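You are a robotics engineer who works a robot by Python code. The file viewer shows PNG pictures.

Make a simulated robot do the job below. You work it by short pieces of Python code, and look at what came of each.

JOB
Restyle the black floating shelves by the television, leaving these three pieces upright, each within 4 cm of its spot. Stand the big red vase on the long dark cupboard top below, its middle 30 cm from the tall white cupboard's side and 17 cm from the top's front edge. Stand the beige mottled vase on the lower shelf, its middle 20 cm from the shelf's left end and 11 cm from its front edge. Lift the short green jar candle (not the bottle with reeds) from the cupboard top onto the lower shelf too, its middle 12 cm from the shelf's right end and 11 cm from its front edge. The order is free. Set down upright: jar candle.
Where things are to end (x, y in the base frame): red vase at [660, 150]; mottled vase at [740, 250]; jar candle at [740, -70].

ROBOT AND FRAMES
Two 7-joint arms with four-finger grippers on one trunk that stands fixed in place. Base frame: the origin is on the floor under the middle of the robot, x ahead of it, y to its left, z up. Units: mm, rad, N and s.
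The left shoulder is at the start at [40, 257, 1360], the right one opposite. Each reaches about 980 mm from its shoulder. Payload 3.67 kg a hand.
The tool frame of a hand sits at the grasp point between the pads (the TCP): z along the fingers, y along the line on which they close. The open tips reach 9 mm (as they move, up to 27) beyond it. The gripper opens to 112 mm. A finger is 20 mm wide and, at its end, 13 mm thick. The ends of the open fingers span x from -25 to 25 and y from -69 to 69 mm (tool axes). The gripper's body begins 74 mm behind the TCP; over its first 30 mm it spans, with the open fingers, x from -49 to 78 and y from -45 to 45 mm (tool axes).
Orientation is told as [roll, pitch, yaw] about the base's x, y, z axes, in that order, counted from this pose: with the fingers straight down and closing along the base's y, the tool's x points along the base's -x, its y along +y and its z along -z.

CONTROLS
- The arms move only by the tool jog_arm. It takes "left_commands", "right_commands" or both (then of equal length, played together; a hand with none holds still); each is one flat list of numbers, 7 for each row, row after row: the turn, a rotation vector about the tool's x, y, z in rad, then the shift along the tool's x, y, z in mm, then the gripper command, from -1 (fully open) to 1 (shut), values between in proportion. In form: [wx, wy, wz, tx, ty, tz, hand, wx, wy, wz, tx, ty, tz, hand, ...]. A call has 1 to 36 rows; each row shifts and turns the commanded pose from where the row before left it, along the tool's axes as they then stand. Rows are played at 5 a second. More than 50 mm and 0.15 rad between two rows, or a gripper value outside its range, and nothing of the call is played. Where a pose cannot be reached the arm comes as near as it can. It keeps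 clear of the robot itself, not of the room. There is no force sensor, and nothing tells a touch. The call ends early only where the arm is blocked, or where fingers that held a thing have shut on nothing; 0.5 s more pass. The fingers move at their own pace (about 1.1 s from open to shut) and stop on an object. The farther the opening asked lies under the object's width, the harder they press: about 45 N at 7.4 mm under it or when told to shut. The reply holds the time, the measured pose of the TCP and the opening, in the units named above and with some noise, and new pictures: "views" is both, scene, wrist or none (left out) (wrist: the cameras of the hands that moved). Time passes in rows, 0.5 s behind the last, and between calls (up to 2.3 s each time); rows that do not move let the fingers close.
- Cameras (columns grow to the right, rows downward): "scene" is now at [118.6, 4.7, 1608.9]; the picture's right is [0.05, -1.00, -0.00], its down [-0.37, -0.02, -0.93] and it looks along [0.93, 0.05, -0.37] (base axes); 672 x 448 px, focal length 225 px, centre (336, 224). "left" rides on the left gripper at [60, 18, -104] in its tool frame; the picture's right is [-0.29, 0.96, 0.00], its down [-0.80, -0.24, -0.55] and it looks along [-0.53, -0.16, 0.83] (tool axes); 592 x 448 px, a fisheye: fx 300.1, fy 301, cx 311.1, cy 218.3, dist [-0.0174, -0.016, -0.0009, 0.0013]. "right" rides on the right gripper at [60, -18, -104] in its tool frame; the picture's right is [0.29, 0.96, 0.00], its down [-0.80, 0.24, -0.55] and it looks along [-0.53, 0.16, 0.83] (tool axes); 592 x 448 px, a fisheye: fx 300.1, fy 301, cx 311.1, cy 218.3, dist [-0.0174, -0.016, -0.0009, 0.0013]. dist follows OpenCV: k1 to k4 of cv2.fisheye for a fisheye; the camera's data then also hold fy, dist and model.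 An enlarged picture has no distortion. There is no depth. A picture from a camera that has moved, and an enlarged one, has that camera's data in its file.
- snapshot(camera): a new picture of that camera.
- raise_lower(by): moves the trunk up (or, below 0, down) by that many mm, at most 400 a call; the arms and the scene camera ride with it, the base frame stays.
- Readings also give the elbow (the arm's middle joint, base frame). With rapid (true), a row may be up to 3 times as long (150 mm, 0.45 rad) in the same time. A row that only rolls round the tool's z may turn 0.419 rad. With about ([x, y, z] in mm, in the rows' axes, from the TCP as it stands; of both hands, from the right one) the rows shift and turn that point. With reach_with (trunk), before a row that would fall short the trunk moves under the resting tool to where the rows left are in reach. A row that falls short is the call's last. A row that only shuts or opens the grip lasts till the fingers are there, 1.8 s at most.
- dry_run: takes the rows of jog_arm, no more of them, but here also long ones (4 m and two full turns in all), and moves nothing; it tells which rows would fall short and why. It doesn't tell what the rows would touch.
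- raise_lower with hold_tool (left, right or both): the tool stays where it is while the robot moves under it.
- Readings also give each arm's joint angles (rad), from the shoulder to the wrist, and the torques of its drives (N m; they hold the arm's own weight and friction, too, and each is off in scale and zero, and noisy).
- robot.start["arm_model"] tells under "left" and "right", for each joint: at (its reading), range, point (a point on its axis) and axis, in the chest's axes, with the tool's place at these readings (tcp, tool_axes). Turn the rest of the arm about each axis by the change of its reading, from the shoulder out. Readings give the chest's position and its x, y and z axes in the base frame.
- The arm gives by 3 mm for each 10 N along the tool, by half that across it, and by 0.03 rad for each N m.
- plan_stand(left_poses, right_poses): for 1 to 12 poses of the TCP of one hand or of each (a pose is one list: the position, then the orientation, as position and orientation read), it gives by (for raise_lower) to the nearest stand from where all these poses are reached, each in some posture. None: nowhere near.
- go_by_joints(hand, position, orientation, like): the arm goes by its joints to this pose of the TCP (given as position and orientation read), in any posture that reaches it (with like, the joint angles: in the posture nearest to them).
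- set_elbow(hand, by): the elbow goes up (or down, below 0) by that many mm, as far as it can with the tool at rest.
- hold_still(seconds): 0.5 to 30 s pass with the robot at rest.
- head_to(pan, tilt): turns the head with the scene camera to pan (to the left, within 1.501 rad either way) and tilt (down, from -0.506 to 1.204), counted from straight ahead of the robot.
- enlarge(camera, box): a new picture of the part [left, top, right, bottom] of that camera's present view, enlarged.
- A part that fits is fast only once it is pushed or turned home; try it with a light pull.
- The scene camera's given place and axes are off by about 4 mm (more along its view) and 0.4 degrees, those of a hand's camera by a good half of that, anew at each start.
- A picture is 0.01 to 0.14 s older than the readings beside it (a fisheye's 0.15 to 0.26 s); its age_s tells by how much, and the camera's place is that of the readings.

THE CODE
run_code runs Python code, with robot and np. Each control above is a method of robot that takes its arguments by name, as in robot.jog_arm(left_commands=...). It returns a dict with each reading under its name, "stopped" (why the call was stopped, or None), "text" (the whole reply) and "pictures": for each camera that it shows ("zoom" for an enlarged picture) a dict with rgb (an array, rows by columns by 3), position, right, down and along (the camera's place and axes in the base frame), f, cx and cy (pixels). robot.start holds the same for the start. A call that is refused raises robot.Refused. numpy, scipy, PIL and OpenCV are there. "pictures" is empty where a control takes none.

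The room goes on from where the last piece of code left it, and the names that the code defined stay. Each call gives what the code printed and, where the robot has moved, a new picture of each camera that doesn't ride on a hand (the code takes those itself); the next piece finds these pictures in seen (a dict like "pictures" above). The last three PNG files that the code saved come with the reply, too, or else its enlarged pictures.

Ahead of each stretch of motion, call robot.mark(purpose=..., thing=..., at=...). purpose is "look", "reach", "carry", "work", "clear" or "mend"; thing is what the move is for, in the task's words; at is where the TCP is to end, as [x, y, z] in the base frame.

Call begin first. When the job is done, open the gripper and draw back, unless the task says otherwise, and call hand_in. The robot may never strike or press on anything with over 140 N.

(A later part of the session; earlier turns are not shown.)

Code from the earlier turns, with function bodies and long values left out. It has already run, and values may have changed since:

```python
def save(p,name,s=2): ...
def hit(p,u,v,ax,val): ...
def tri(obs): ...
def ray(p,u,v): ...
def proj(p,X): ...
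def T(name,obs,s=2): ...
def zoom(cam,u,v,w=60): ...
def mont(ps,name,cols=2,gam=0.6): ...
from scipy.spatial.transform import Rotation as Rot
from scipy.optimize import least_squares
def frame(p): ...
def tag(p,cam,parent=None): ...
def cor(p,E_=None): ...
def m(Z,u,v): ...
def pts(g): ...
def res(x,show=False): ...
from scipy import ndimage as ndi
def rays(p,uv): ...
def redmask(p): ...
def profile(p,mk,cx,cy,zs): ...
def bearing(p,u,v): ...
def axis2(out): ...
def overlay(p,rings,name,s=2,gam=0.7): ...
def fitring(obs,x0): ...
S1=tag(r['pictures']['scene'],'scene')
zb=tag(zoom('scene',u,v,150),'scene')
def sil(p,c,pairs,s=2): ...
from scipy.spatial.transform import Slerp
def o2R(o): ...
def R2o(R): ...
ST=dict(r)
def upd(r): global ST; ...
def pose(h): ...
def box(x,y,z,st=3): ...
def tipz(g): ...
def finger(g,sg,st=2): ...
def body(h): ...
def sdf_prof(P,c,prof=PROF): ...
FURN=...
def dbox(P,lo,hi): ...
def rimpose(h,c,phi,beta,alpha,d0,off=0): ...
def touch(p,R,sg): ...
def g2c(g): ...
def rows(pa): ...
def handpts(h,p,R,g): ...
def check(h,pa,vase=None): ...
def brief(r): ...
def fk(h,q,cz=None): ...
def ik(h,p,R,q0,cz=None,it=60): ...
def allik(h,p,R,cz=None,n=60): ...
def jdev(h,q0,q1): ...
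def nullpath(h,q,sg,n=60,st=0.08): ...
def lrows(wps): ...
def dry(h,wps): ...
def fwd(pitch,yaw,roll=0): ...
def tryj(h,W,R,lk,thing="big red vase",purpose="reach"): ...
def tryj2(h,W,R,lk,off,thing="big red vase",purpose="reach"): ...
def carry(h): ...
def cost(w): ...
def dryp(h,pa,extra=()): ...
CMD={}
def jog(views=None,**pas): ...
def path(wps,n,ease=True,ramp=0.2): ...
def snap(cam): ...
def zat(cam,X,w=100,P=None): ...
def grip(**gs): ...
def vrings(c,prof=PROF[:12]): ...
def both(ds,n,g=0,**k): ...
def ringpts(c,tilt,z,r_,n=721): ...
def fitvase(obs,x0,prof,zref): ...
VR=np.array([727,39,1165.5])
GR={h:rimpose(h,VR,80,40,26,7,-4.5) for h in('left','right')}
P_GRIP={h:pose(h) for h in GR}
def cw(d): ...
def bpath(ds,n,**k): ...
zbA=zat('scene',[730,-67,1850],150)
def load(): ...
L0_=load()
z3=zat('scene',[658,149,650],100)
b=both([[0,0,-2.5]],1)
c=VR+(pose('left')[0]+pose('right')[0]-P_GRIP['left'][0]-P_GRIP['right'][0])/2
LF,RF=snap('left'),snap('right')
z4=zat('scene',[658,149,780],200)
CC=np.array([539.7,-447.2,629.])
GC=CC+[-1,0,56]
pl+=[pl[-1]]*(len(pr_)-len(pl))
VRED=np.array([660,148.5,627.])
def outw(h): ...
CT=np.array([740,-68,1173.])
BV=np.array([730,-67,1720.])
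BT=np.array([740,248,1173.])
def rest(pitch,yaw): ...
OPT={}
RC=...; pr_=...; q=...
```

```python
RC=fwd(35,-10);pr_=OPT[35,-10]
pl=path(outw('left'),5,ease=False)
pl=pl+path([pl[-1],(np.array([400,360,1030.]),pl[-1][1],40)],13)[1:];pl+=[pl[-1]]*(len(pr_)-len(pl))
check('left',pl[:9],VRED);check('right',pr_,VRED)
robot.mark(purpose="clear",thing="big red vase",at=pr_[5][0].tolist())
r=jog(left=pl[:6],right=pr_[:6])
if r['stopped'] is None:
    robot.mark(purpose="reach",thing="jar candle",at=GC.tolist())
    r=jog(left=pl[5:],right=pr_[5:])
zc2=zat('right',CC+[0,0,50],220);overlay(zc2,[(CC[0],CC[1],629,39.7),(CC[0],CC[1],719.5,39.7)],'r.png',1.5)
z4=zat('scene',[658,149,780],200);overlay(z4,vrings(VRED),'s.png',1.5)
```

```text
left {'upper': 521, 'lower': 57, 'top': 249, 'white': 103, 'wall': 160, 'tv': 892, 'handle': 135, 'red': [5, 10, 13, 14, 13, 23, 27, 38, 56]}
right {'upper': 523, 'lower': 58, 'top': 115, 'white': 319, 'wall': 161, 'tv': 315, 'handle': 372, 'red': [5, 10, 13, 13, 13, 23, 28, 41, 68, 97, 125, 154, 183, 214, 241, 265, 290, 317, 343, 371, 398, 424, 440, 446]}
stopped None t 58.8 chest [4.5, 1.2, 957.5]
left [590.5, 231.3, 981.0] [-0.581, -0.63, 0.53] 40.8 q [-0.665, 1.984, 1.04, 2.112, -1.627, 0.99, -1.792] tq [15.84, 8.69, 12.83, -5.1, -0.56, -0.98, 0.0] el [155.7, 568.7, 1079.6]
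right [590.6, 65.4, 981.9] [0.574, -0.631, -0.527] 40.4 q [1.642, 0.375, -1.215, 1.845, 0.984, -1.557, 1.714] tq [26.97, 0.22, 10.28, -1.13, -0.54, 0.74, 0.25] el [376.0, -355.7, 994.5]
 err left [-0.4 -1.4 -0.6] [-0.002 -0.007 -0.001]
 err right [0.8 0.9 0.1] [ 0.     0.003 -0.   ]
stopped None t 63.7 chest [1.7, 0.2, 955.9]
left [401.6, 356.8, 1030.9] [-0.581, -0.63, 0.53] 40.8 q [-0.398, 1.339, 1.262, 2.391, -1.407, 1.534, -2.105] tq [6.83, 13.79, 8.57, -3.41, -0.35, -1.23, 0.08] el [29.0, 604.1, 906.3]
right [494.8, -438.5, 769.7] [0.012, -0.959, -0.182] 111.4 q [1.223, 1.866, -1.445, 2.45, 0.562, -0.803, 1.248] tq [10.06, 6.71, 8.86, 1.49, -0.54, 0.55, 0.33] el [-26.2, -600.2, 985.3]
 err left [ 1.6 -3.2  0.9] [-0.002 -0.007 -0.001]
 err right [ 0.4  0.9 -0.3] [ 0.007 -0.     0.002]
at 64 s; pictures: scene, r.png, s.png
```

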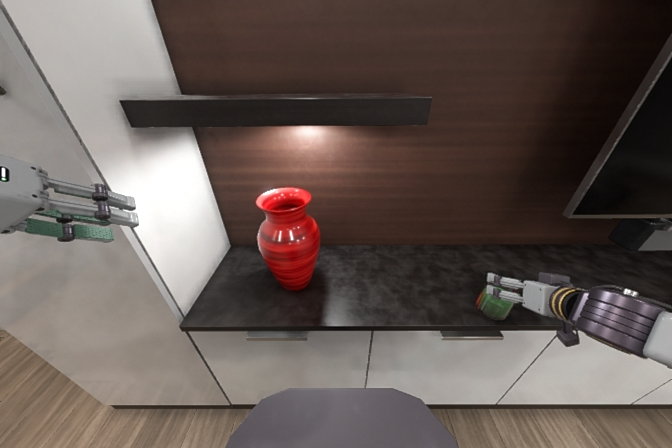

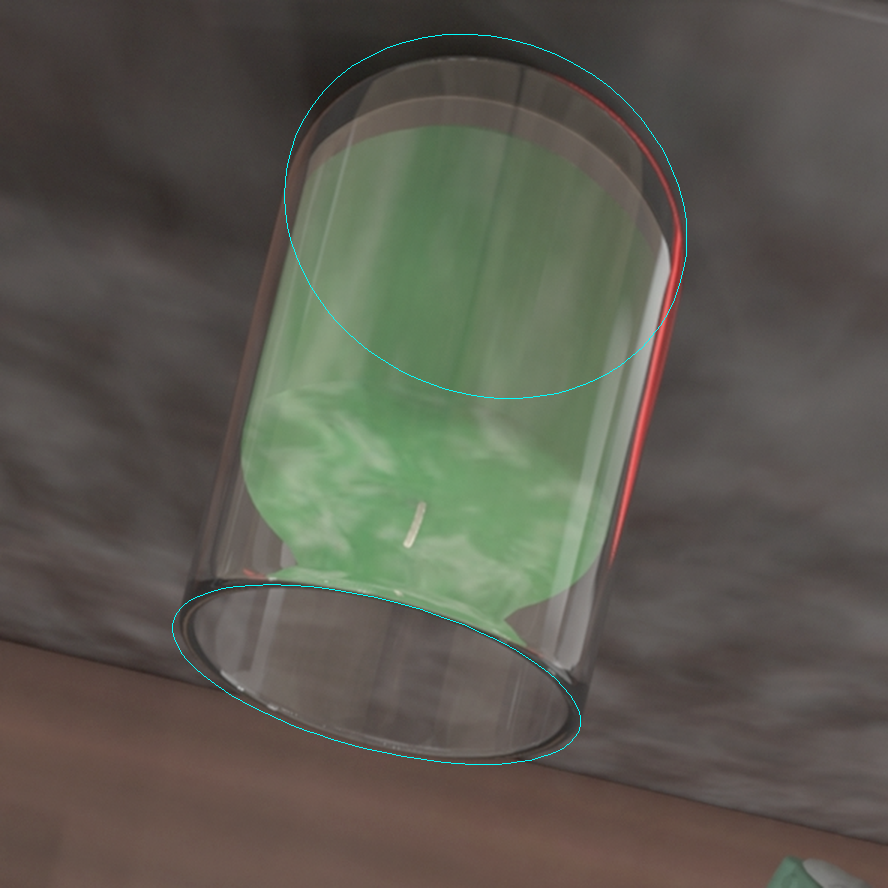

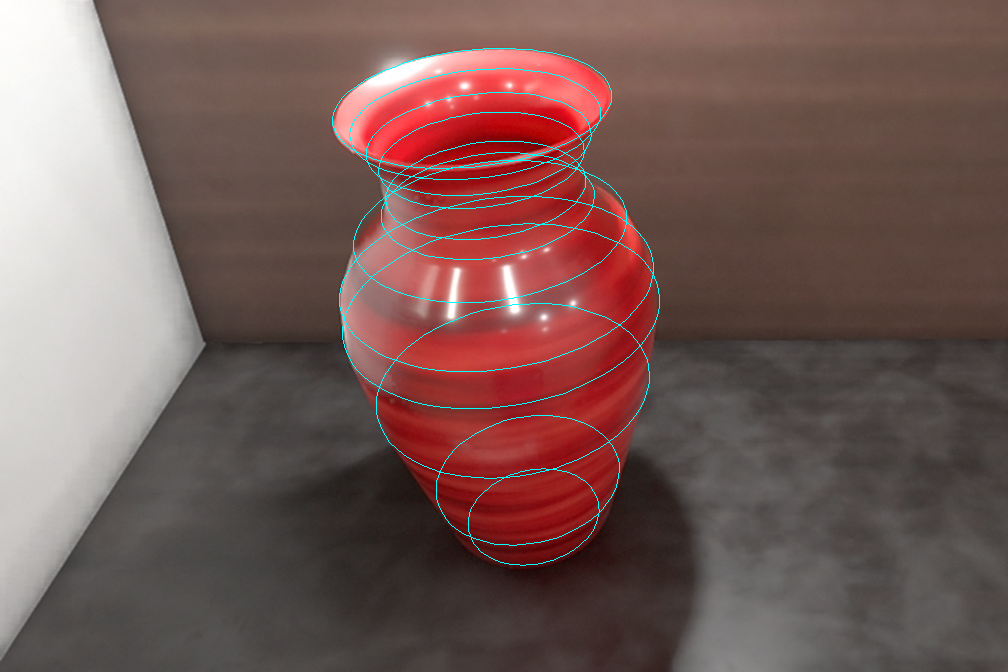

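```python
pa=path([(*pose('right'),112),(GC-RC[:,2]*25+[0,0,12],RC,112),(GC,RC,104)],7);check('right',pa)
print(robot.dry_run(right_commands=lrows(pa+rest(35,-10)[1:]))['text'])
robot.mark(purpose="reach",thing="jar candle",at=GC.tolist())
r=jog(right=pa+[(GC,RC,0)]*2)
PC=pose('right');zc3=snap('right');save(zc3,'r0.png',1.3)
if 72<ST['right_finger_gap']<84:
    robot.mark(purpose="carry",thing="jar candle",at=(CT+[0,0,56]).tolist())
    r=jog(right=path([CMD['right'],(GC+[0,8,30],RC,0)],5))
    zc4=snap('right');save(zc4,'r1.png',1.3)
z4=zat('scene',GC,120);mont([z4],'s.png',cols=1)
```

```text
right {'upper': 812, 'lower': 368, 'top': 28, 'white': 807, 'wall': 273, 'tv': 281, 'handle': 868}
every row is in reach
stopped None t 66.9 chest [2.1, 0.0, 955.9]
left [399.3, 358.0, 1030.5] [-0.579, -0.63, 0.53] 40.8 q [-0.398, 1.337, 1.262, 2.393, -1.407, 1.536, -2.103] tq [7.03, 13.73, 8.48, -3.69, -0.43, -1.28, 0.02] el [29.0, 604.1, 906.3]
right [539.4, -447.4, 683.7] [-0.004, -0.959, -0.178] 78.9 q [1.136, 1.667, -1.56, 2.255, 0.281, -0.761, 1.44] tq [14.37, 10.28, 10.1, 3.74, -0.77, 0.5, 0.3] el [38.9, -610.5, 958.9]
 err right [ 0.7 -0.2 -1.3] [-0.002  0.001 -0.007]
stopped None t 68.2 chest [2.2, -0.1, 955.9]
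left [399.3, 357.8, 1030.5] [-0.581, -0.63, 0.53] 40.8 q [-0.398, 1.337, 1.262, 2.393, -1.407, 1.536, -2.103] tq [6.54, 13.94, 8.37, -3.88, -0.46, -1.29, 0.03] el [29.0, 604.1, 906.3]
right [537.8, -439.7, 714.5] [-0.002, -0.956, -0.179] 78.9 q [1.161, 1.688, -1.504, 2.299, 0.386, -0.803, 1.365] tq [15.53, 8.7, 11.03, 3.67, -0.93, 0.52, 0.3] el [33.7, -609.7, 962.8]
 err right [-0.9 -0.5 -0.5] [-0.     0.004 -0.006]
s.png 672 448
at 68 s; pictures: scene, r0.png, r1.png, s.png
```

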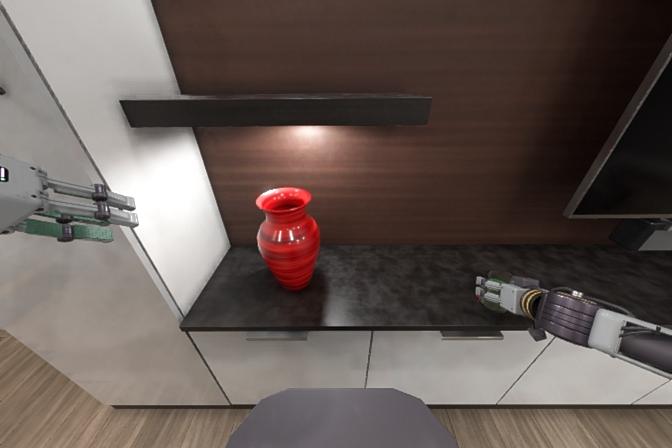

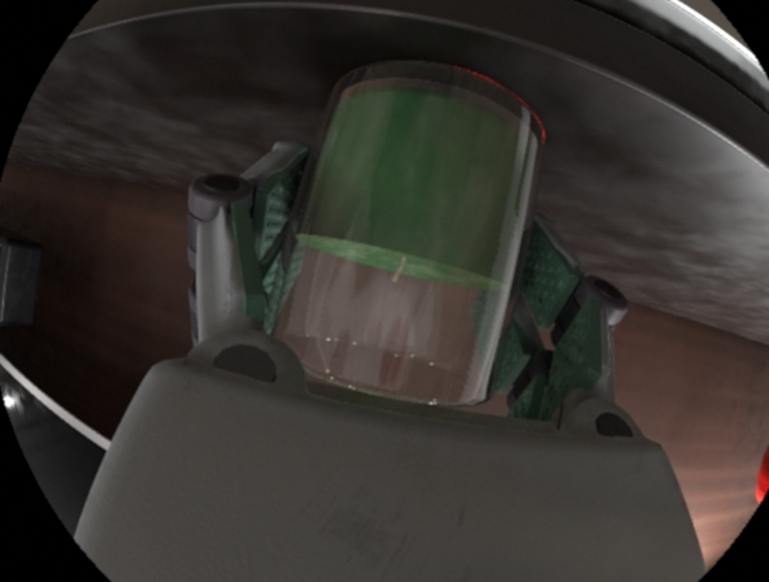

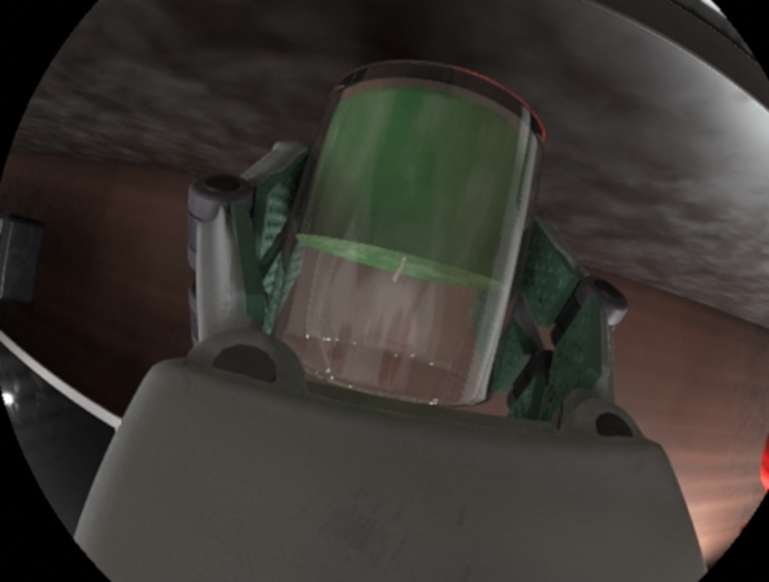

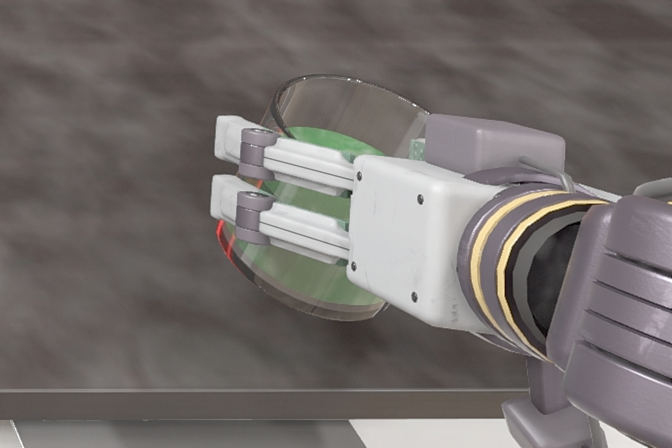

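```python
RP=fwd(35,8);GP=CT+[-1,0,54.2]
robot.mark(purpose="carry",thing="jar candle",at=GP.tolist())
r=robot.raise_lower(by=400);brief(r)
for h in GR: CMD[h]=(CMD[h][0]+[0,0,400],CMD[h][1],CMD[h][2])
pa=path([(pose('right')[0],RC,0),(np.array([610,-320,1260.]),fwd(35,-3),0),(GP+[-25,-45,50],RP,0),(GP+[0,0,8],RP,0)],16);check('right',pa)
print([round(dbox(ringpts(w[0],[0,0],-55,40,30),*FURN['lower']).min()) for w in pa])
tx=robot.dry_run(right_commands=lrows(pa+[(w[0]+[0,0,400],w[1],0) for w in rest(35,-10)[5:]]))['text'];print(tx)
if 'fall short' not in tx and 72<ST['right_finger_gap']<84: r=jog(right=pa)
zc4=snap('right');save(zc4,'r1.png',1.3)
z4=zat('scene',CT+[0,0,40],160);overlay(z4,[(740,-68,1173,40)],'s.png',1.5)
```

```text
stopped None t 74.5 chest [4.0, -1.5, 1357.5]
left [401.3, 358.2, 1430.8] [-0.577, -0.629, 0.529] 40.8 q [-0.417, 1.333, 1.278, 2.398, -1.405, 1.534, -2.105] tq [7.0, 14.58, 8.66, -4.08, -0.37, -1.2, 0.06] el [25.5, 606.0, 1311.8]
right [538.6, -439.4, 1113.4] [-0.002, -0.954, -0.179] 78.9 q [1.208, 1.686, -1.559, 2.299, 0.375, -0.803, 1.367] tq [15.94, 8.99, 11.42, 4.07, -0.87, 0.51, 0.18] el [34.0, -611.3, 1363.0]
right {'upper': 232, 'lower': 27, 'top': 449, 'white': 476, 'wall': 71, 'tv': 308, 'handle': 526}
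[236, 230, 216, 196, 174, 149, 122, 92, 64, 46, 45, 47, 49, 49, 31, 14, 7]
every row is in reach
stopped None t 78.7 chest [5.9, 1.8, 1357.6]
left [400.6, 358.9, 1430.9] [-0.579, -0.627, 0.527] 40.8 q [-0.414, 1.332, 1.281, 2.4, -1.401, 1.538, -2.103] tq [6.57, 14.57, 8.35, -3.83, -0.44, -1.28, 0.03] el [25.5, 606.0, 1311.8]
right [738.7, -67.9, 1235.9] [-0.016, -0.958, 0.147] 78.9 q [1.45, 0.614, -1.412, 1.723, 0.656, -1.155, 1.101] tq [31.52, 0.5, 13.23, 2.97, -1.05, 1.41, 0.2] el [344.2, -433.8, 1327.7]
 err right [-0.3  0.1  0.7] [-0.009  0.001 -0.006]
at 79 s; pictures: scene, r1.png, s.png
```

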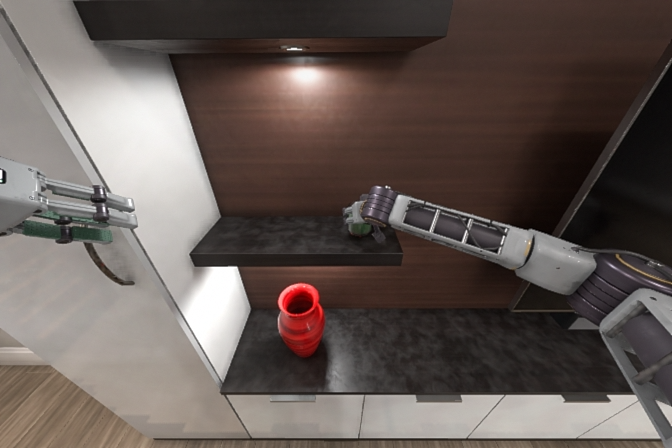

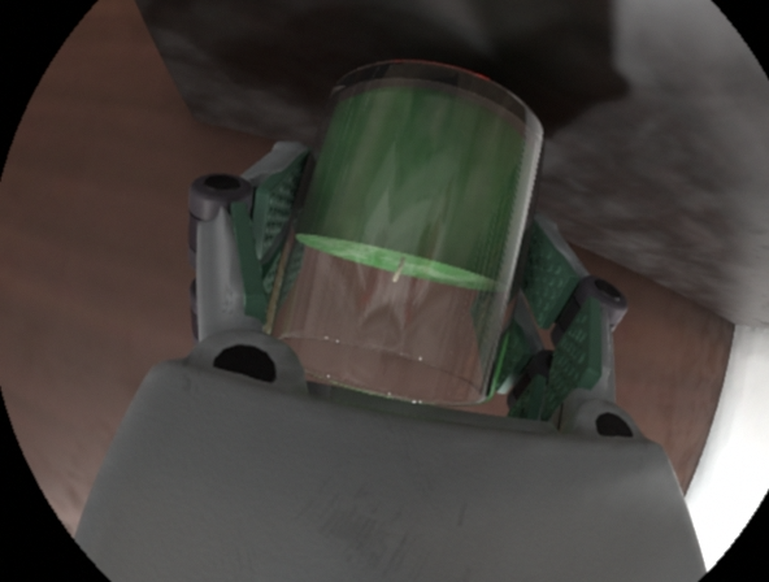

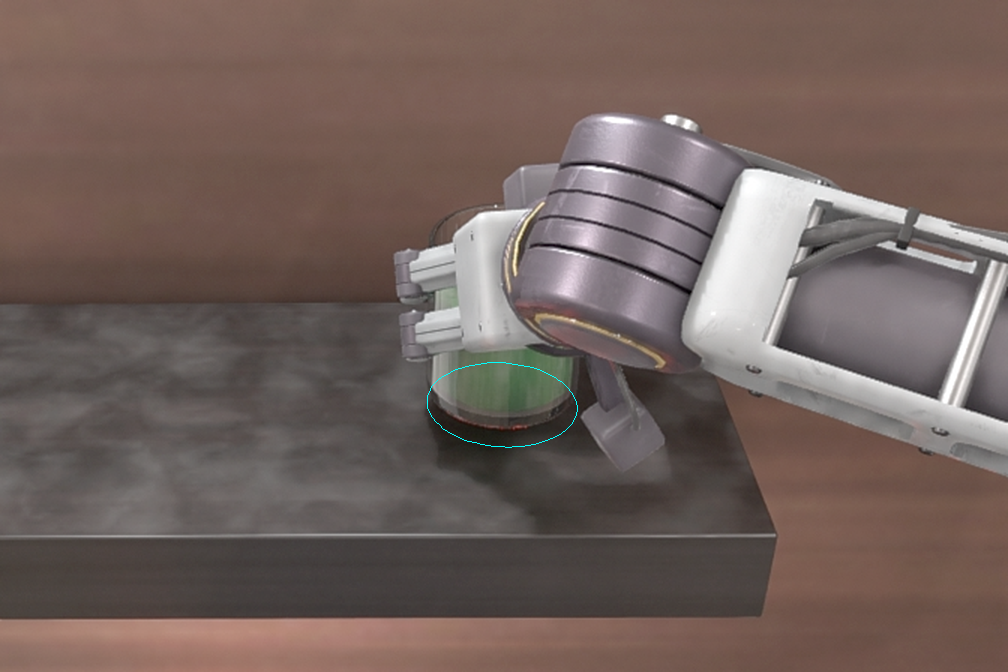

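```python
def fz(h,tq0):
    p,R,J,A=fk(h,ST[h+'_joint angles']);jz=np.cross(A,p-J)[:,2]/1000;d=np.array(ST[h+'_joint torques'])-tq0
    w=jz[4:6]@d[4:6]/(jz[4:6]@jz[4:6]);print('  support N: wrist %.1f shoulder %.1f'%(-w,-d[0]/jz[0]));return -w
def down(h,dz,n):
    c=CMD[h];return jog(**{h:path([c,(c[0]+[0,0,-dz],c[1],c[2])],n)})
tq0=np.array(ST['right_joint torques'])
for i,dz in enumerate((10,2.5,2.5,2.5)):
    down('right',dz,3 if i==0 else 1)
    if fz('right',tq0)>4.5: break
z4=zat('scene',CT+[0,0,40],110);overlay(z4,[(740,-68,1173,40)],'s.png',1.5)
zc4=snap('right');save(zc4,'r1.png',1.3)
```

```text
stopped None t 79.7 chest [5.0, 1.0, 1358.3]
left [400.6, 358.6, 1432.2] [-0.579, -0.627, 0.527] 40.8 q [-0.414, 1.332, 1.281, 2.4, -1.401, 1.538, -2.103] tq [5.98, 14.1, 8.02, -4.2, -0.55, -1.39, -0.01] el [25.5, 606.0, 1311.8]
right [739.1, -69.1, 1228.3] [-0.005, -0.958, 0.14] 78.9 q [1.435, 0.614, -1.414, 1.721, 0.642, -1.145, 1.108] tq [27.35, -0.81, 10.6, 2.96, -0.46, 0.86, 0.07] el [346.1, -431.1, 1324.4]
 err right [ 0.1 -1.1  3.1] [-0.003  0.002 -0.004]
  support N: wrist 4.6 shoulder 6.0
at 80 s; pictures: scene, s.png, r1.png
```

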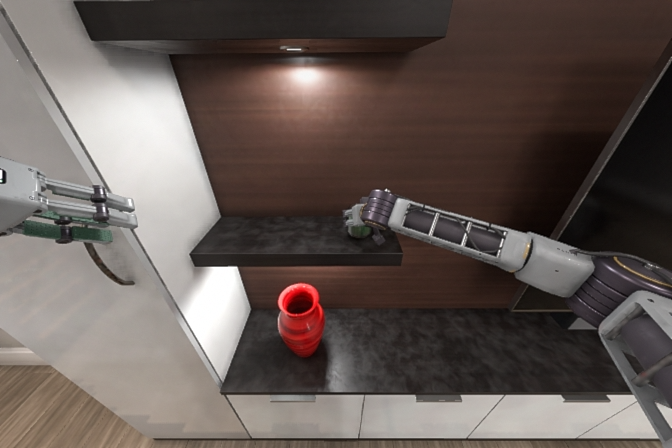

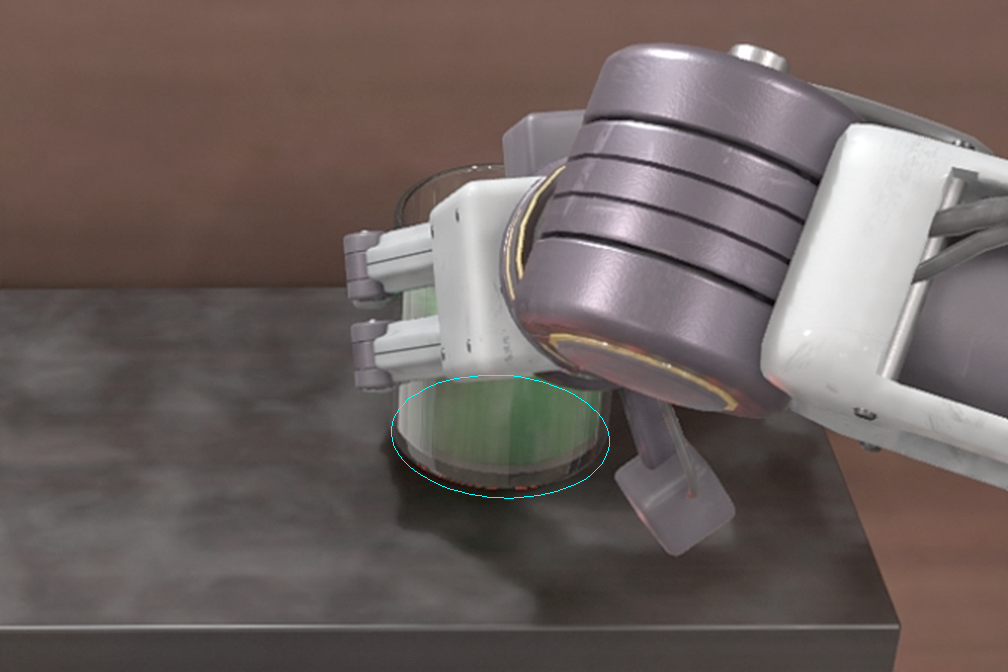

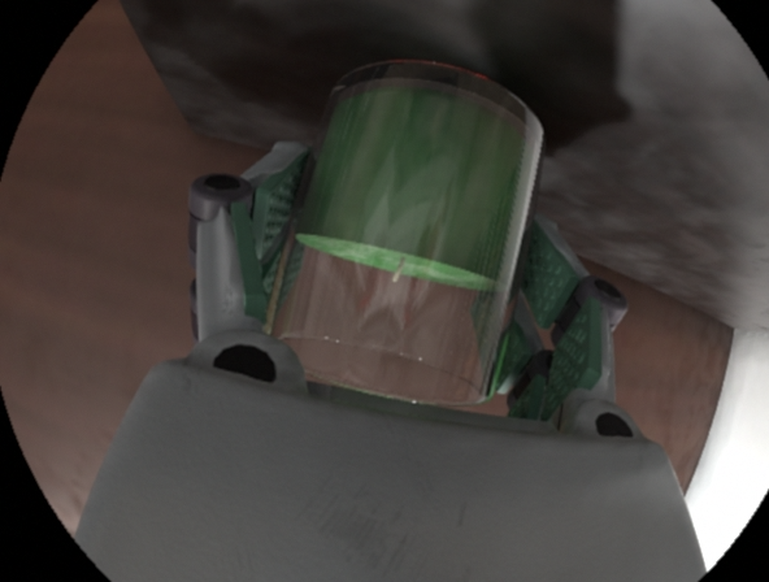

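```python
robot.mark(purpose="clear",thing="jar candle",at=(GP-RP[:,2]*90).tolist())
r=grip(right=112)
RB=fwd(0,15);PB=np.array([730,-66,1850.])-RB[:,2]*135
p0=pose('right')[0]
pa=path([(p0,pose('right')[1],112),(p0-RP[:,2]*85,RP,112),(np.array([585,-100,1480.]),fwd(22,11),112),(np.array([570,-106,1740.]),fwd(5,14),112),(PB,RB,112)],21);check('right',pa)
tx=robot.dry_run(right_commands=lrows(pa+[(w[0]+[0,0,400],w[1],0) for w in rest(35,-10)[7:]]))['text'];print(tx)
if 'fall short' not in tx and ST['right_finger_gap']>105:
    robot.mark(purpose="reach",thing="beige mottled vase",at=[730,-66,1850])
    r=jog(right=pa)
    r=robot.head_to(pan=0.0,tilt=0.1);upd(r)
RF=snap('right');save(RF,'r1.png',2)
zb2=zat('right',[730,-66,1800],260);save(zb2,'r2.png',2)
mont([zbA,zat('scene',CT+[0,0,40],110)],'m.png')
```

```text
stopped None t 80.4 chest [5.4, 1.4, 1358.2]
left [401.0, 359.0, 1431.9] [-0.579, -0.627, 0.529] 40.8 q [-0.414, 1.333, 1.281, 2.398, -1.401, 1.538, -2.103] tq [6.92, 14.24, 8.46, -3.62, -0.46, -1.26, 0.05] el [25.5, 606.0, 1311.8]
right [739.9, -69.3, 1225.4] [-0.006, -0.956, 0.141] 112.1 q [1.433, 0.614, -1.415, 1.721, 0.639, -1.143, 1.11] tq [29.41, 1.03, 11.14, 3.19, -0.69, 0.83, 0.28] el [342.3, -430.9, 1321.4]
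 err right [ 0.9 -1.3  0.2] [-0.004  0.003 -0.004]
right {'upper': 29, 'lower': 27, 'top': 571, 'white': 446, 'wall': 77, 'tv': 566, 'handle': 505}
every row is in reach
stopped None t 85.1 chest [4.2, 2.7, 1357.2]
left [401.0, 358.8, 1432.0] [-0.579, -0.627, 0.527] 40.8 q [-0.414, 1.337, 1.281, 2.396, -1.401, 1.536, -2.103] tq [6.72, 13.93, 8.21, -3.93, -0.46, -1.37, 0.0] el [28.3, 605.8, 1306.1]
right [600.0, -99.1, 1849.0] [0.903, -1.569, -0.645] 112.1 q [2.128, 0.504, -0.972, 1.447, 0.939, -1.269, 0.684] tq [22.65, -0.51, 6.74, -2.94, -0.63, 1.87, 0.3] el [304.9, -403.5, 1544.2]
 err right [ 0.4  1.8 -1. ] [ 0.001  0.001 -0.004]
m.png 672 448
at 86 s; pictures: scene, r1.png, r2.png, m.png
```

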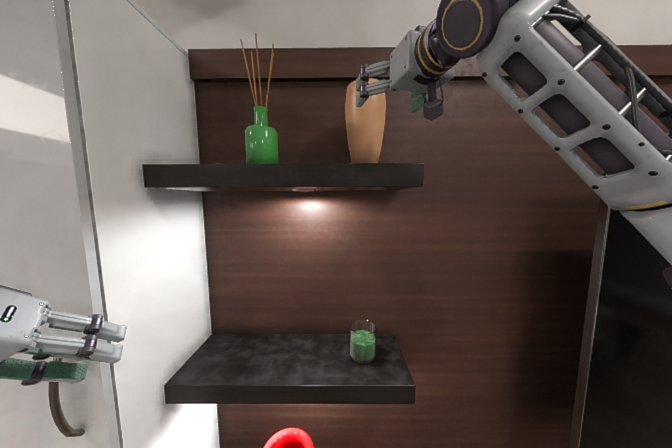

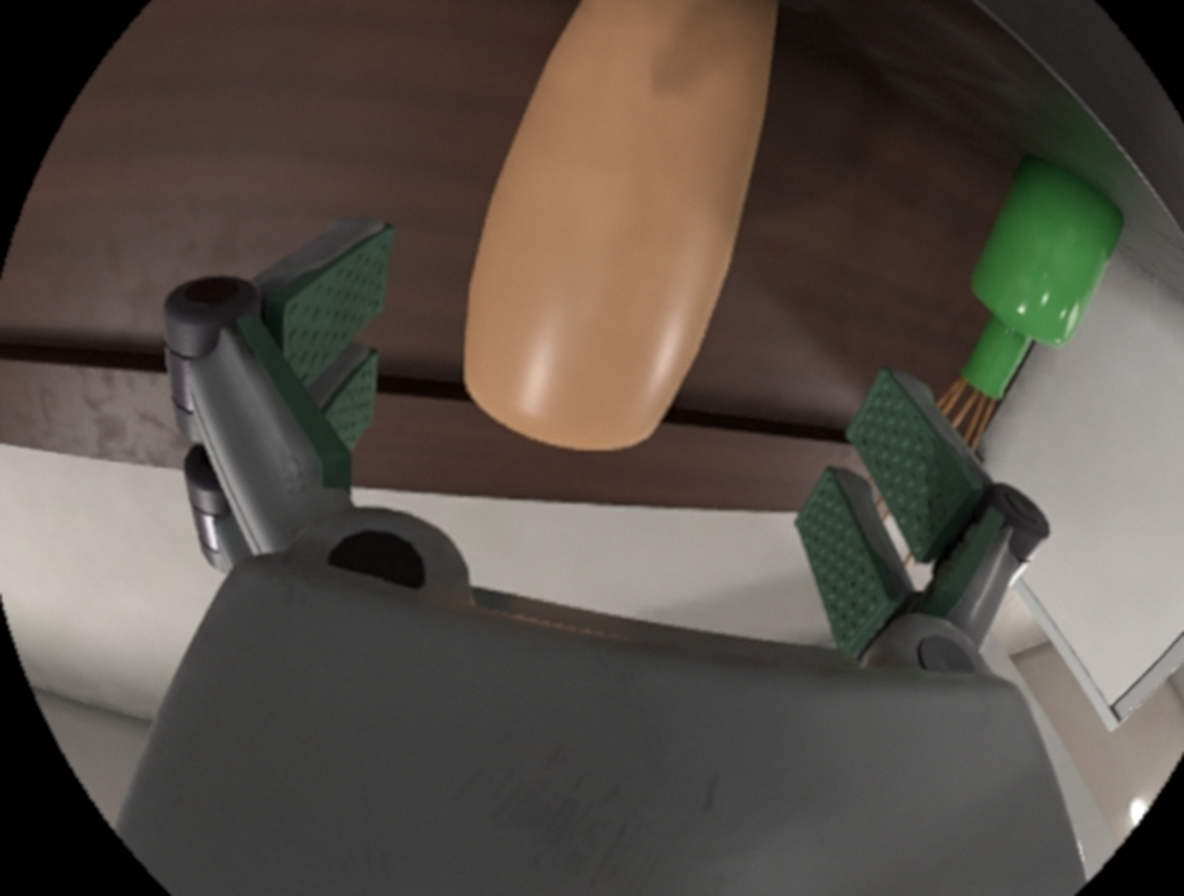

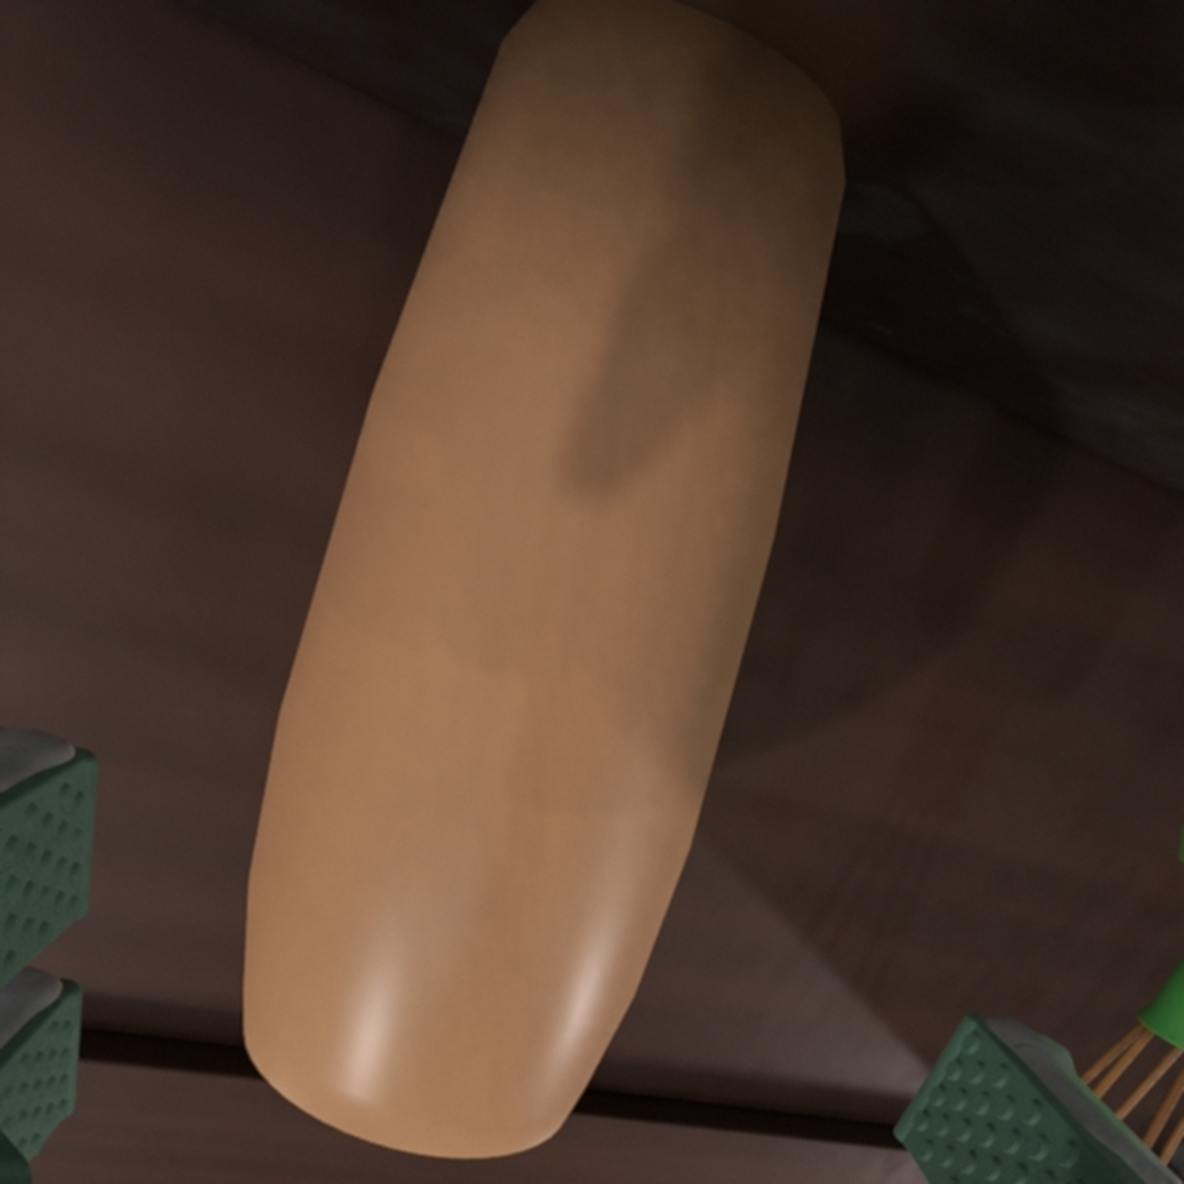

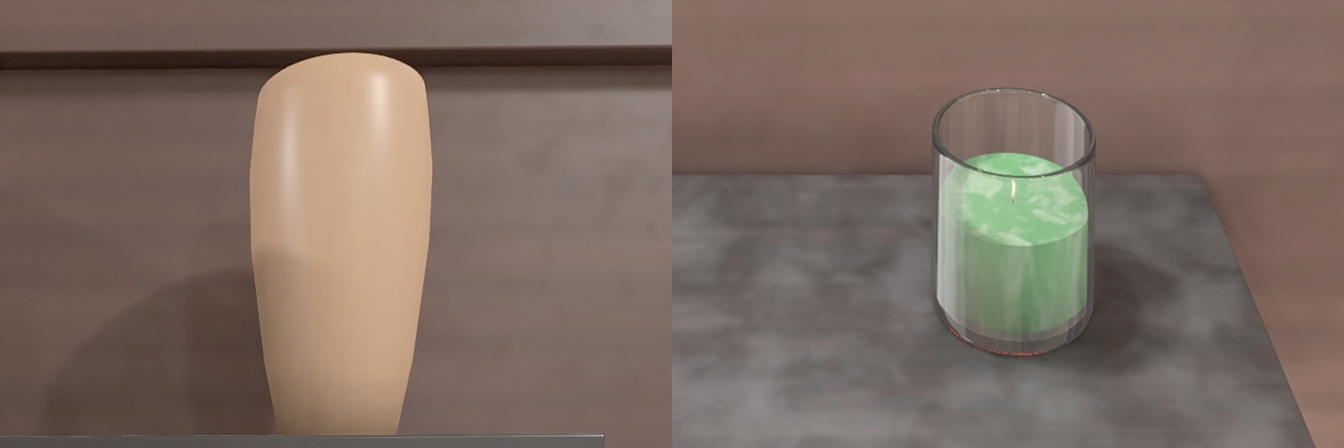

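```python
def beigemask(p):
    a=ndi.gaussian_filter(p['rgb'].astype(float),(0.5,0.5,0));mk=((a[...,0]-a[...,2])>48)&((a[...,1]-a[...,2])>17)
    mk=ndi.binary_fill_holes(mk);lb,n=ndi.label(mk);return lb==(1+np.argmax(ndi.sum(mk,lb,range(1,n+1))))
def bear(p,E_=None):
    q=cor(p,E_);mk=beigemask(p);ed=mk&~ndi.binary_erosion(mk);v,u=np.nonzero(ed);d=rays(q,np.c_[u+.5,v+.5]);b=np.arctan2(d[:,1],d[:,0]);return (q['position'][:2],(b.min()+b.max())/2,(b.max()-b.min())/2)
out=[bear(p) for p in(zb,zbA,zb2,RF)];print(out);cb=axis2(out)
def fitc(out):
    def f(x): return np.ravel([[np.cross(np.r_[np.cos(b),np.sin(b),0],np.r_[x[:2]-o,0])[2]/2,(np.linalg.norm(x[:2]-o)*np.sin(h)-x[2])/0.4] for o,b,h in out])
    s=least_squares(f,[730,-66,52]);print(s.x,s.fun);return s.x
xb=fitc(out);cb=xb[:2]
for pr2 in [[(500,45),(846,180)],[(372,400),(775,535)],[(280,712),(690,850)],[(248,885),(632,1000)],[(245,1040),(556,1133)]]: sil(zb2,cb,pr2)
for pr2 in [[(524,42),(853,25)],[(505,205),(867,188)],[(508,350),(862,338)],[(535,575),(830,570)],[(561,718),(799,716)]]: sil(zb,cb,pr2)
# the finger pads as the camera sees them, in tool axes
p,R=pose('right');q=cor(RF)
for nm,uv,xx in[('-y',(393,226),25),('-y',(377,350),-5),('+y',(884,368),25),('+y',(849,436),5),('+y',(830,467),-5),('+y',(795,523),-25)]:
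    o,d=ray(q,uv[0]/2,uv[1]/2);o=R.T@(o-p);d=R.T@d;print(nm,o+d*(9-o[2])/d[2])
```

```text
[(array([109.879,   4.79 ]), np.float64(-0.11534138372118113), np.float64(0.08384794545832774)), (array([112.691,   8.102]), np.float64(-0.12110421399856536), np.float64(0.08403270038323715)), (array([ 497.759, -144.545]), np.float64(0.31196372025725216), np.float64(0.2122051635914851)), (array([ 497.759, -144.545]), np.float64(0.3106691874454323), np.float64(0.2120954476274792))]
axis [736.299 -67.788] R [np.float64(52.8), np.float64(52.7), np.float64(52.8), np.float64(52.8)]
[736.336 -67.783  52.773] [ 0.003  0.11   0.006 -0.104 -0.085  0.031  0.078 -0.036]
  z 1725.9 r 32.9  z 1724.8 r 32.9
  z 1780.9 r 43.6  z 1778.9 r 44.0
  z 1843.6 r 51.6  z 1844.7 r 52.2
  z 1886.5 r 52.6  z 1886.2 r 52.9
  z 1932.3 r 47.0  z 1933.9 r 47.0
  z 1931.5 r 47.2  z 1930.3 r 47.9
  z 1886.0 r 52.8  z 1885.2 r 52.7
  z 1844.9 r 52.0  z 1843.6 r 52.0
  z 1779.9 r 43.9  z 1778.5 r 43.9
  z 1737.7 r 36.0  z 1736.6 r 35.5
-y [ 23.382 -56.744   9.   ]
-y [ -7.036 -56.697   9.   ]
+y [23.539 59.191  9.   ]
+y [ 3.342 59.779  9.   ]
+y [-6.85  59.476  9.   ]
+y [-27.02   59.106   9.   ]
at 86 s; pictures: none, as the robot has not moved
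```

```python
PB_=np.array([(29,0),(32.9,5),(43.8,59.5),(52,124),(52.75,166),(47.2,212)])
GB=np.r_[cb,1852]-1.3*RB[:,1]+5*RB[:,2]
robot.mark(purpose="reach",thing="beige mottled vase",at=GB.tolist())
r=jog(right=path([(*pose('right'),112),(GB-RB[:,2]*45,RB,112)],6))
RF=snap('right');save(RF,'r1.png',2)
p,R=pose('right');o,b,h_=bear(RF);c2=o+np.array([np.cos(b),np.sin(b)])*52.8/np.sin(h_);print(c2,R.T@(np.r_[c2,p[2]]-p))
```

```text
stopped None t 88.2 chest [4.2, 1.9, 1357.7]
left [399.7, 358.7, 1430.7] [-0.579, -0.627, 0.527] 40.8 q [-0.414, 1.333, 1.281, 2.4, -1.403, 1.538, -2.101] tq [6.67, 14.43, 8.21, -3.94, -0.5, -1.34, -0.01] el [28.9, 605.6, 1312.1]
right [696.3, -79.7, 1854.0] [-2.425, -1.567, 2.691] 112.1 q [2.11, 0.342, -1.011, 1.119, 0.908, -1.08, 0.553] tq [27.3, 0.13, 6.81, -0.01, -0.38, 2.06, 0.2] el [324.8, -348.0, 1549.8]
 err right [-1.7 -0.3  2. ] [-0.002 -0.003  0.004]
[739.218 -67.325] [ 0.126  0.657 44.661]
at 88 s; pictures: scene, r1.png
```

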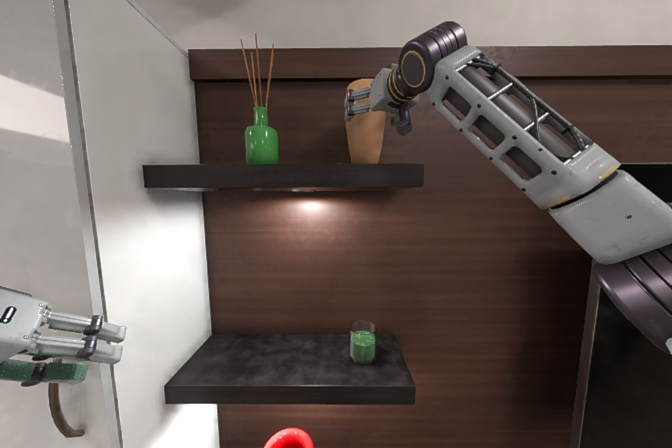

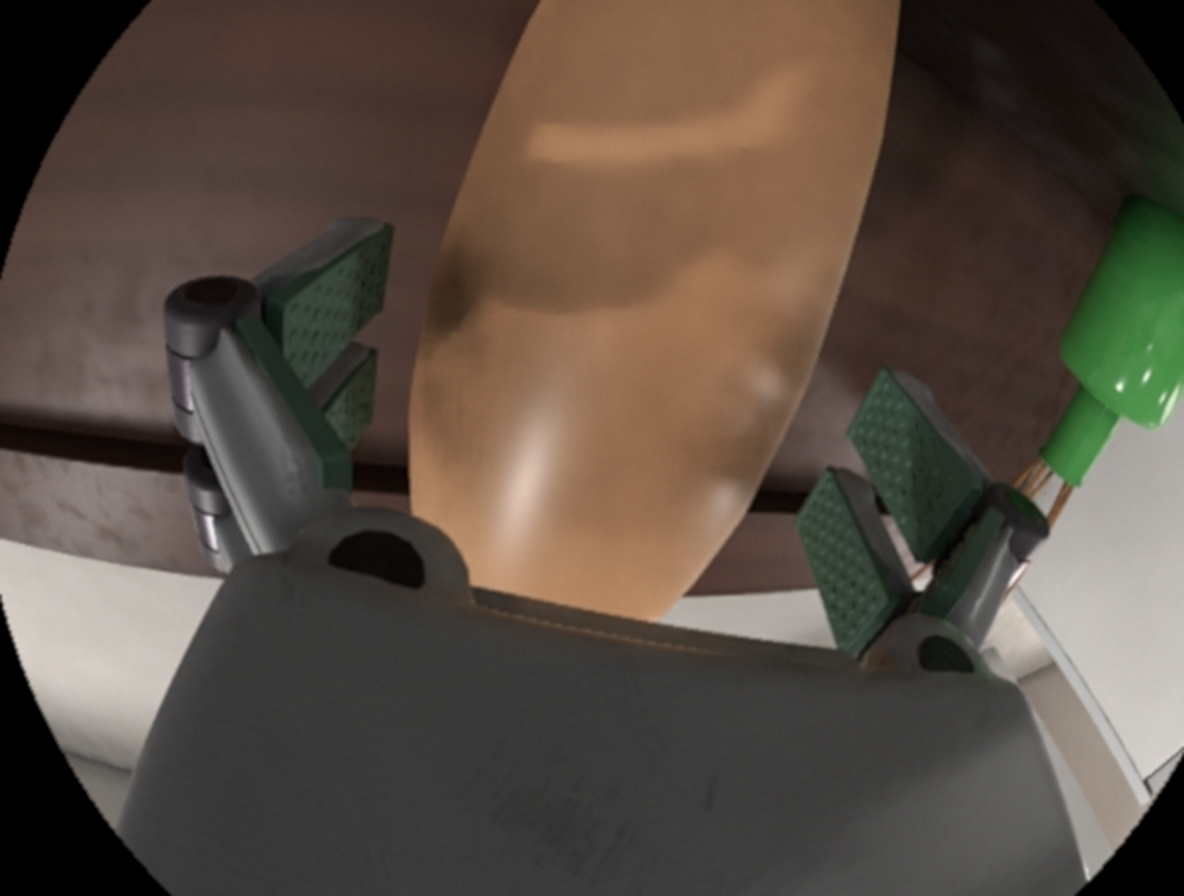

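```python
c=CMD['right'];GB=c[0]+RB@[0,-0.6,49]
robot.mark(purpose="reach",thing="beige mottled vase",at=GB.tolist())
r=jog(right=path([c,(GB,RB,112)],6))
RF=snap('right');save(RF,'r0.png',1.3)
p,R=pose('right');o,b,h_=bear(RF);c2=o+np.array([np.cos(b),np.sin(b)])*52.8/np.sin(h_);rel=R.T@(np.r_[c2,p[2]]-p);print(c2,rel)
if abs(rel[1]-1)<3.5 and rel[2]<3:
    r=grip(right=0);PBG=pose('right');RF=snap('right');save(RF,'r1.png',1.3)
    if ST['right_finger_gap']>98:
        robot.mark(purpose="carry",thing="beige mottled vase",at=(BT+[0,0,133]).tolist())
        r=jog(right=[CMD['right']]+path([CMD['right'],(GB+[-5,0,22],RB,0)],5));RF2=snap('right');save(RF2,'r2.png',1.3)
```

```text
stopped None t 90.6 chest [4.5, 2.2, 1357.7]
left [400.1, 359.0, 1430.5] [-0.579, -0.627, 0.527] 40.8 q [-0.414, 1.333, 1.279, 2.4, -1.403, 1.536, -2.101] tq [6.49, 14.56, 8.3, -3.83, -0.48, -1.32, 0.0] el [28.9, 605.6, 1312.1]
right [744.1, -68.5, 1854.1] [-2.564, -1.566, 2.832] 112.1 q [2.115, 0.229, -1.011, 0.902, 0.904, -0.986, 0.466] tq [27.54, 1.24, 5.79, 2.57, -0.34, 1.97, 0.29] el [329.8, -307.6, 1557.6]
 err right [-1.4 -1.2  2.1] [-0.001 -0.005  0.006]
[747.312 -62.515] [0.006 4.921 4.682]
at 91 s; pictures: scene, r0.png
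```

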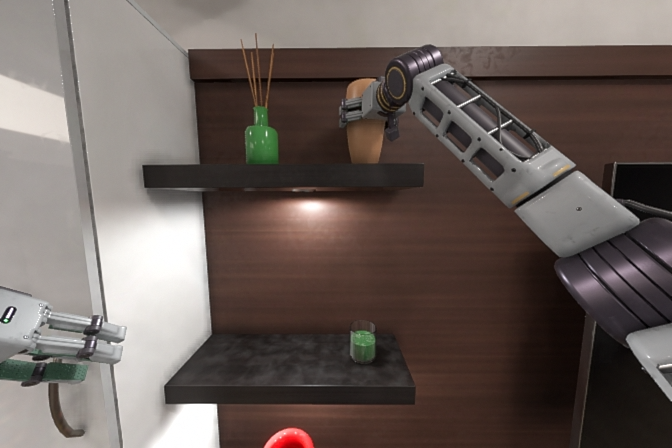

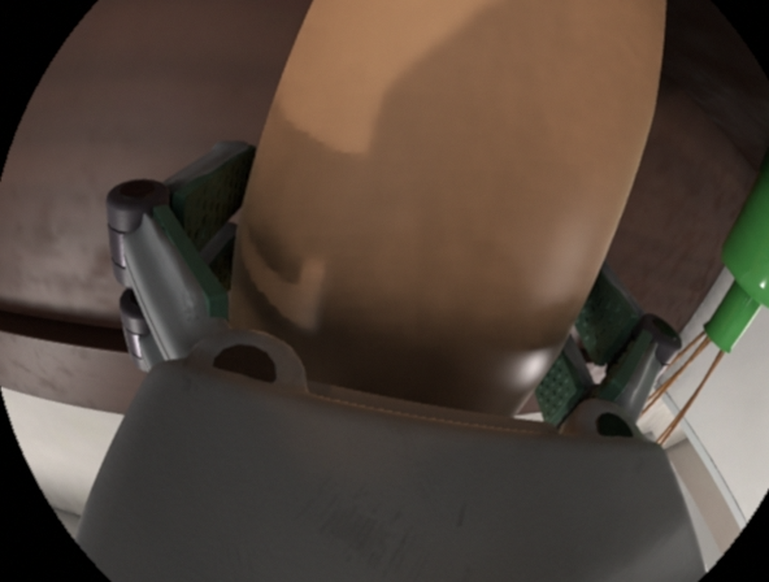

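```python
overlay(RF,vrings([*cb,1720],PB_),'o1.png',1.8,gam=.6);overlay(zat('scene',[736,-68,1820],170),vrings([*cb,1720],PB_),'o2.png',1.5)
```

```text
at 91 s; pictures: o1.png, o2.png
```

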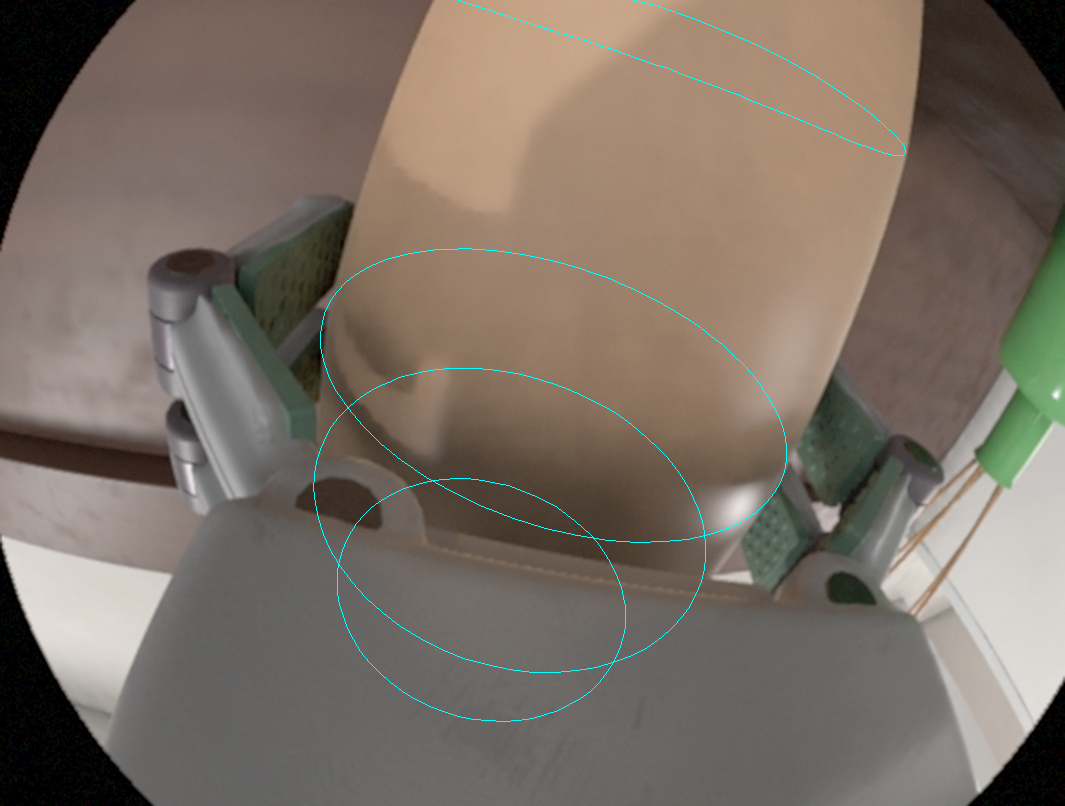

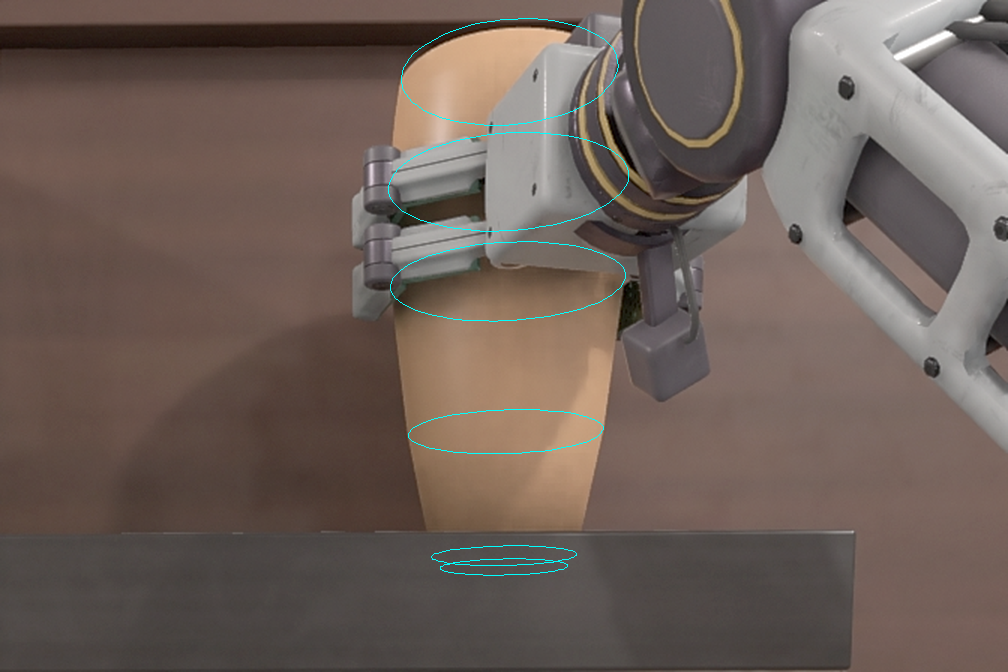

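```python
robot.mark(purpose="reach",thing="beige mottled vase",at=GB.tolist())
r=grip(right=0);PBG=pose('right');RF=snap('right');save(RF,'r1.png',1.3)
if ST['right_finger_gap']>98:
    robot.mark(purpose="carry",thing="beige mottled vase",at=(BT+[0,0,133]).tolist())
    r=jog(right=[CMD['right']]+path([CMD['right'],(GB+[-5,0,24],RB,0)],5));RF2=snap('right');save(RF2,'r2.png',1.3)
c=np.r_[cb,1720]+pose('right')[0]-PBG[0]
overlay(zat('scene',[736,-68,1830],170),vrings(c,PB_),'o2.png',1.5)
```

```text
stopped None t 91.7 chest [5.0, 2.6, 1359.1]
left [400.3, 359.2, 1430.4] [-0.579, -0.627, 0.527] 40.8 q [-0.414, 1.333, 1.279, 2.4, -1.403, 1.536, -2.101] tq [6.81, 14.19, 8.45, -3.69, -0.42, -1.27, 0.04] el [28.9, 605.6, 1312.1]
right [744.4, -66.9, 1853.2] [-0.627, -1.567, 0.896] 104.8 q [2.117, 0.223, -1.009, 0.894, 0.908, -0.99, 0.459] tq [29.73, 3.19, 6.54, 2.39, -0.52, 2.7, 0.18] el [328.6, -306.9, 1556.1]
 err right [-1.1  0.4  1.2] [-0.003  0.002  0.007]
stopped None t 93.7 chest [5.4, 2.4, 1358.8]
left [400.5, 359.1, 1430.3] [-0.579, -0.627, 0.527] 40.8 q [-0.414, 1.333, 1.281, 2.4, -1.403, 1.538, -2.101] tq [6.65, 13.61, 8.35, -3.79, -0.46, -1.26, 0.02] el [28.9, 605.6, 1312.1]
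right [739.9, -68.3, 1877.2] [-1.14, -1.568, 1.407] 104.8 q [2.168, 0.175, -0.99, 0.789, 0.93, -0.991, 0.401] tq [30.51, 3.61, 6.21, 3.74, -0.44, 3.32, 0.28] el [321.0, -290.9, 1572.1]
 err right [-0.6 -1.   1.2] [-0.003  0.     0.005]
at 94 s; pictures: scene, r1.png, r2.png, o2.png
```

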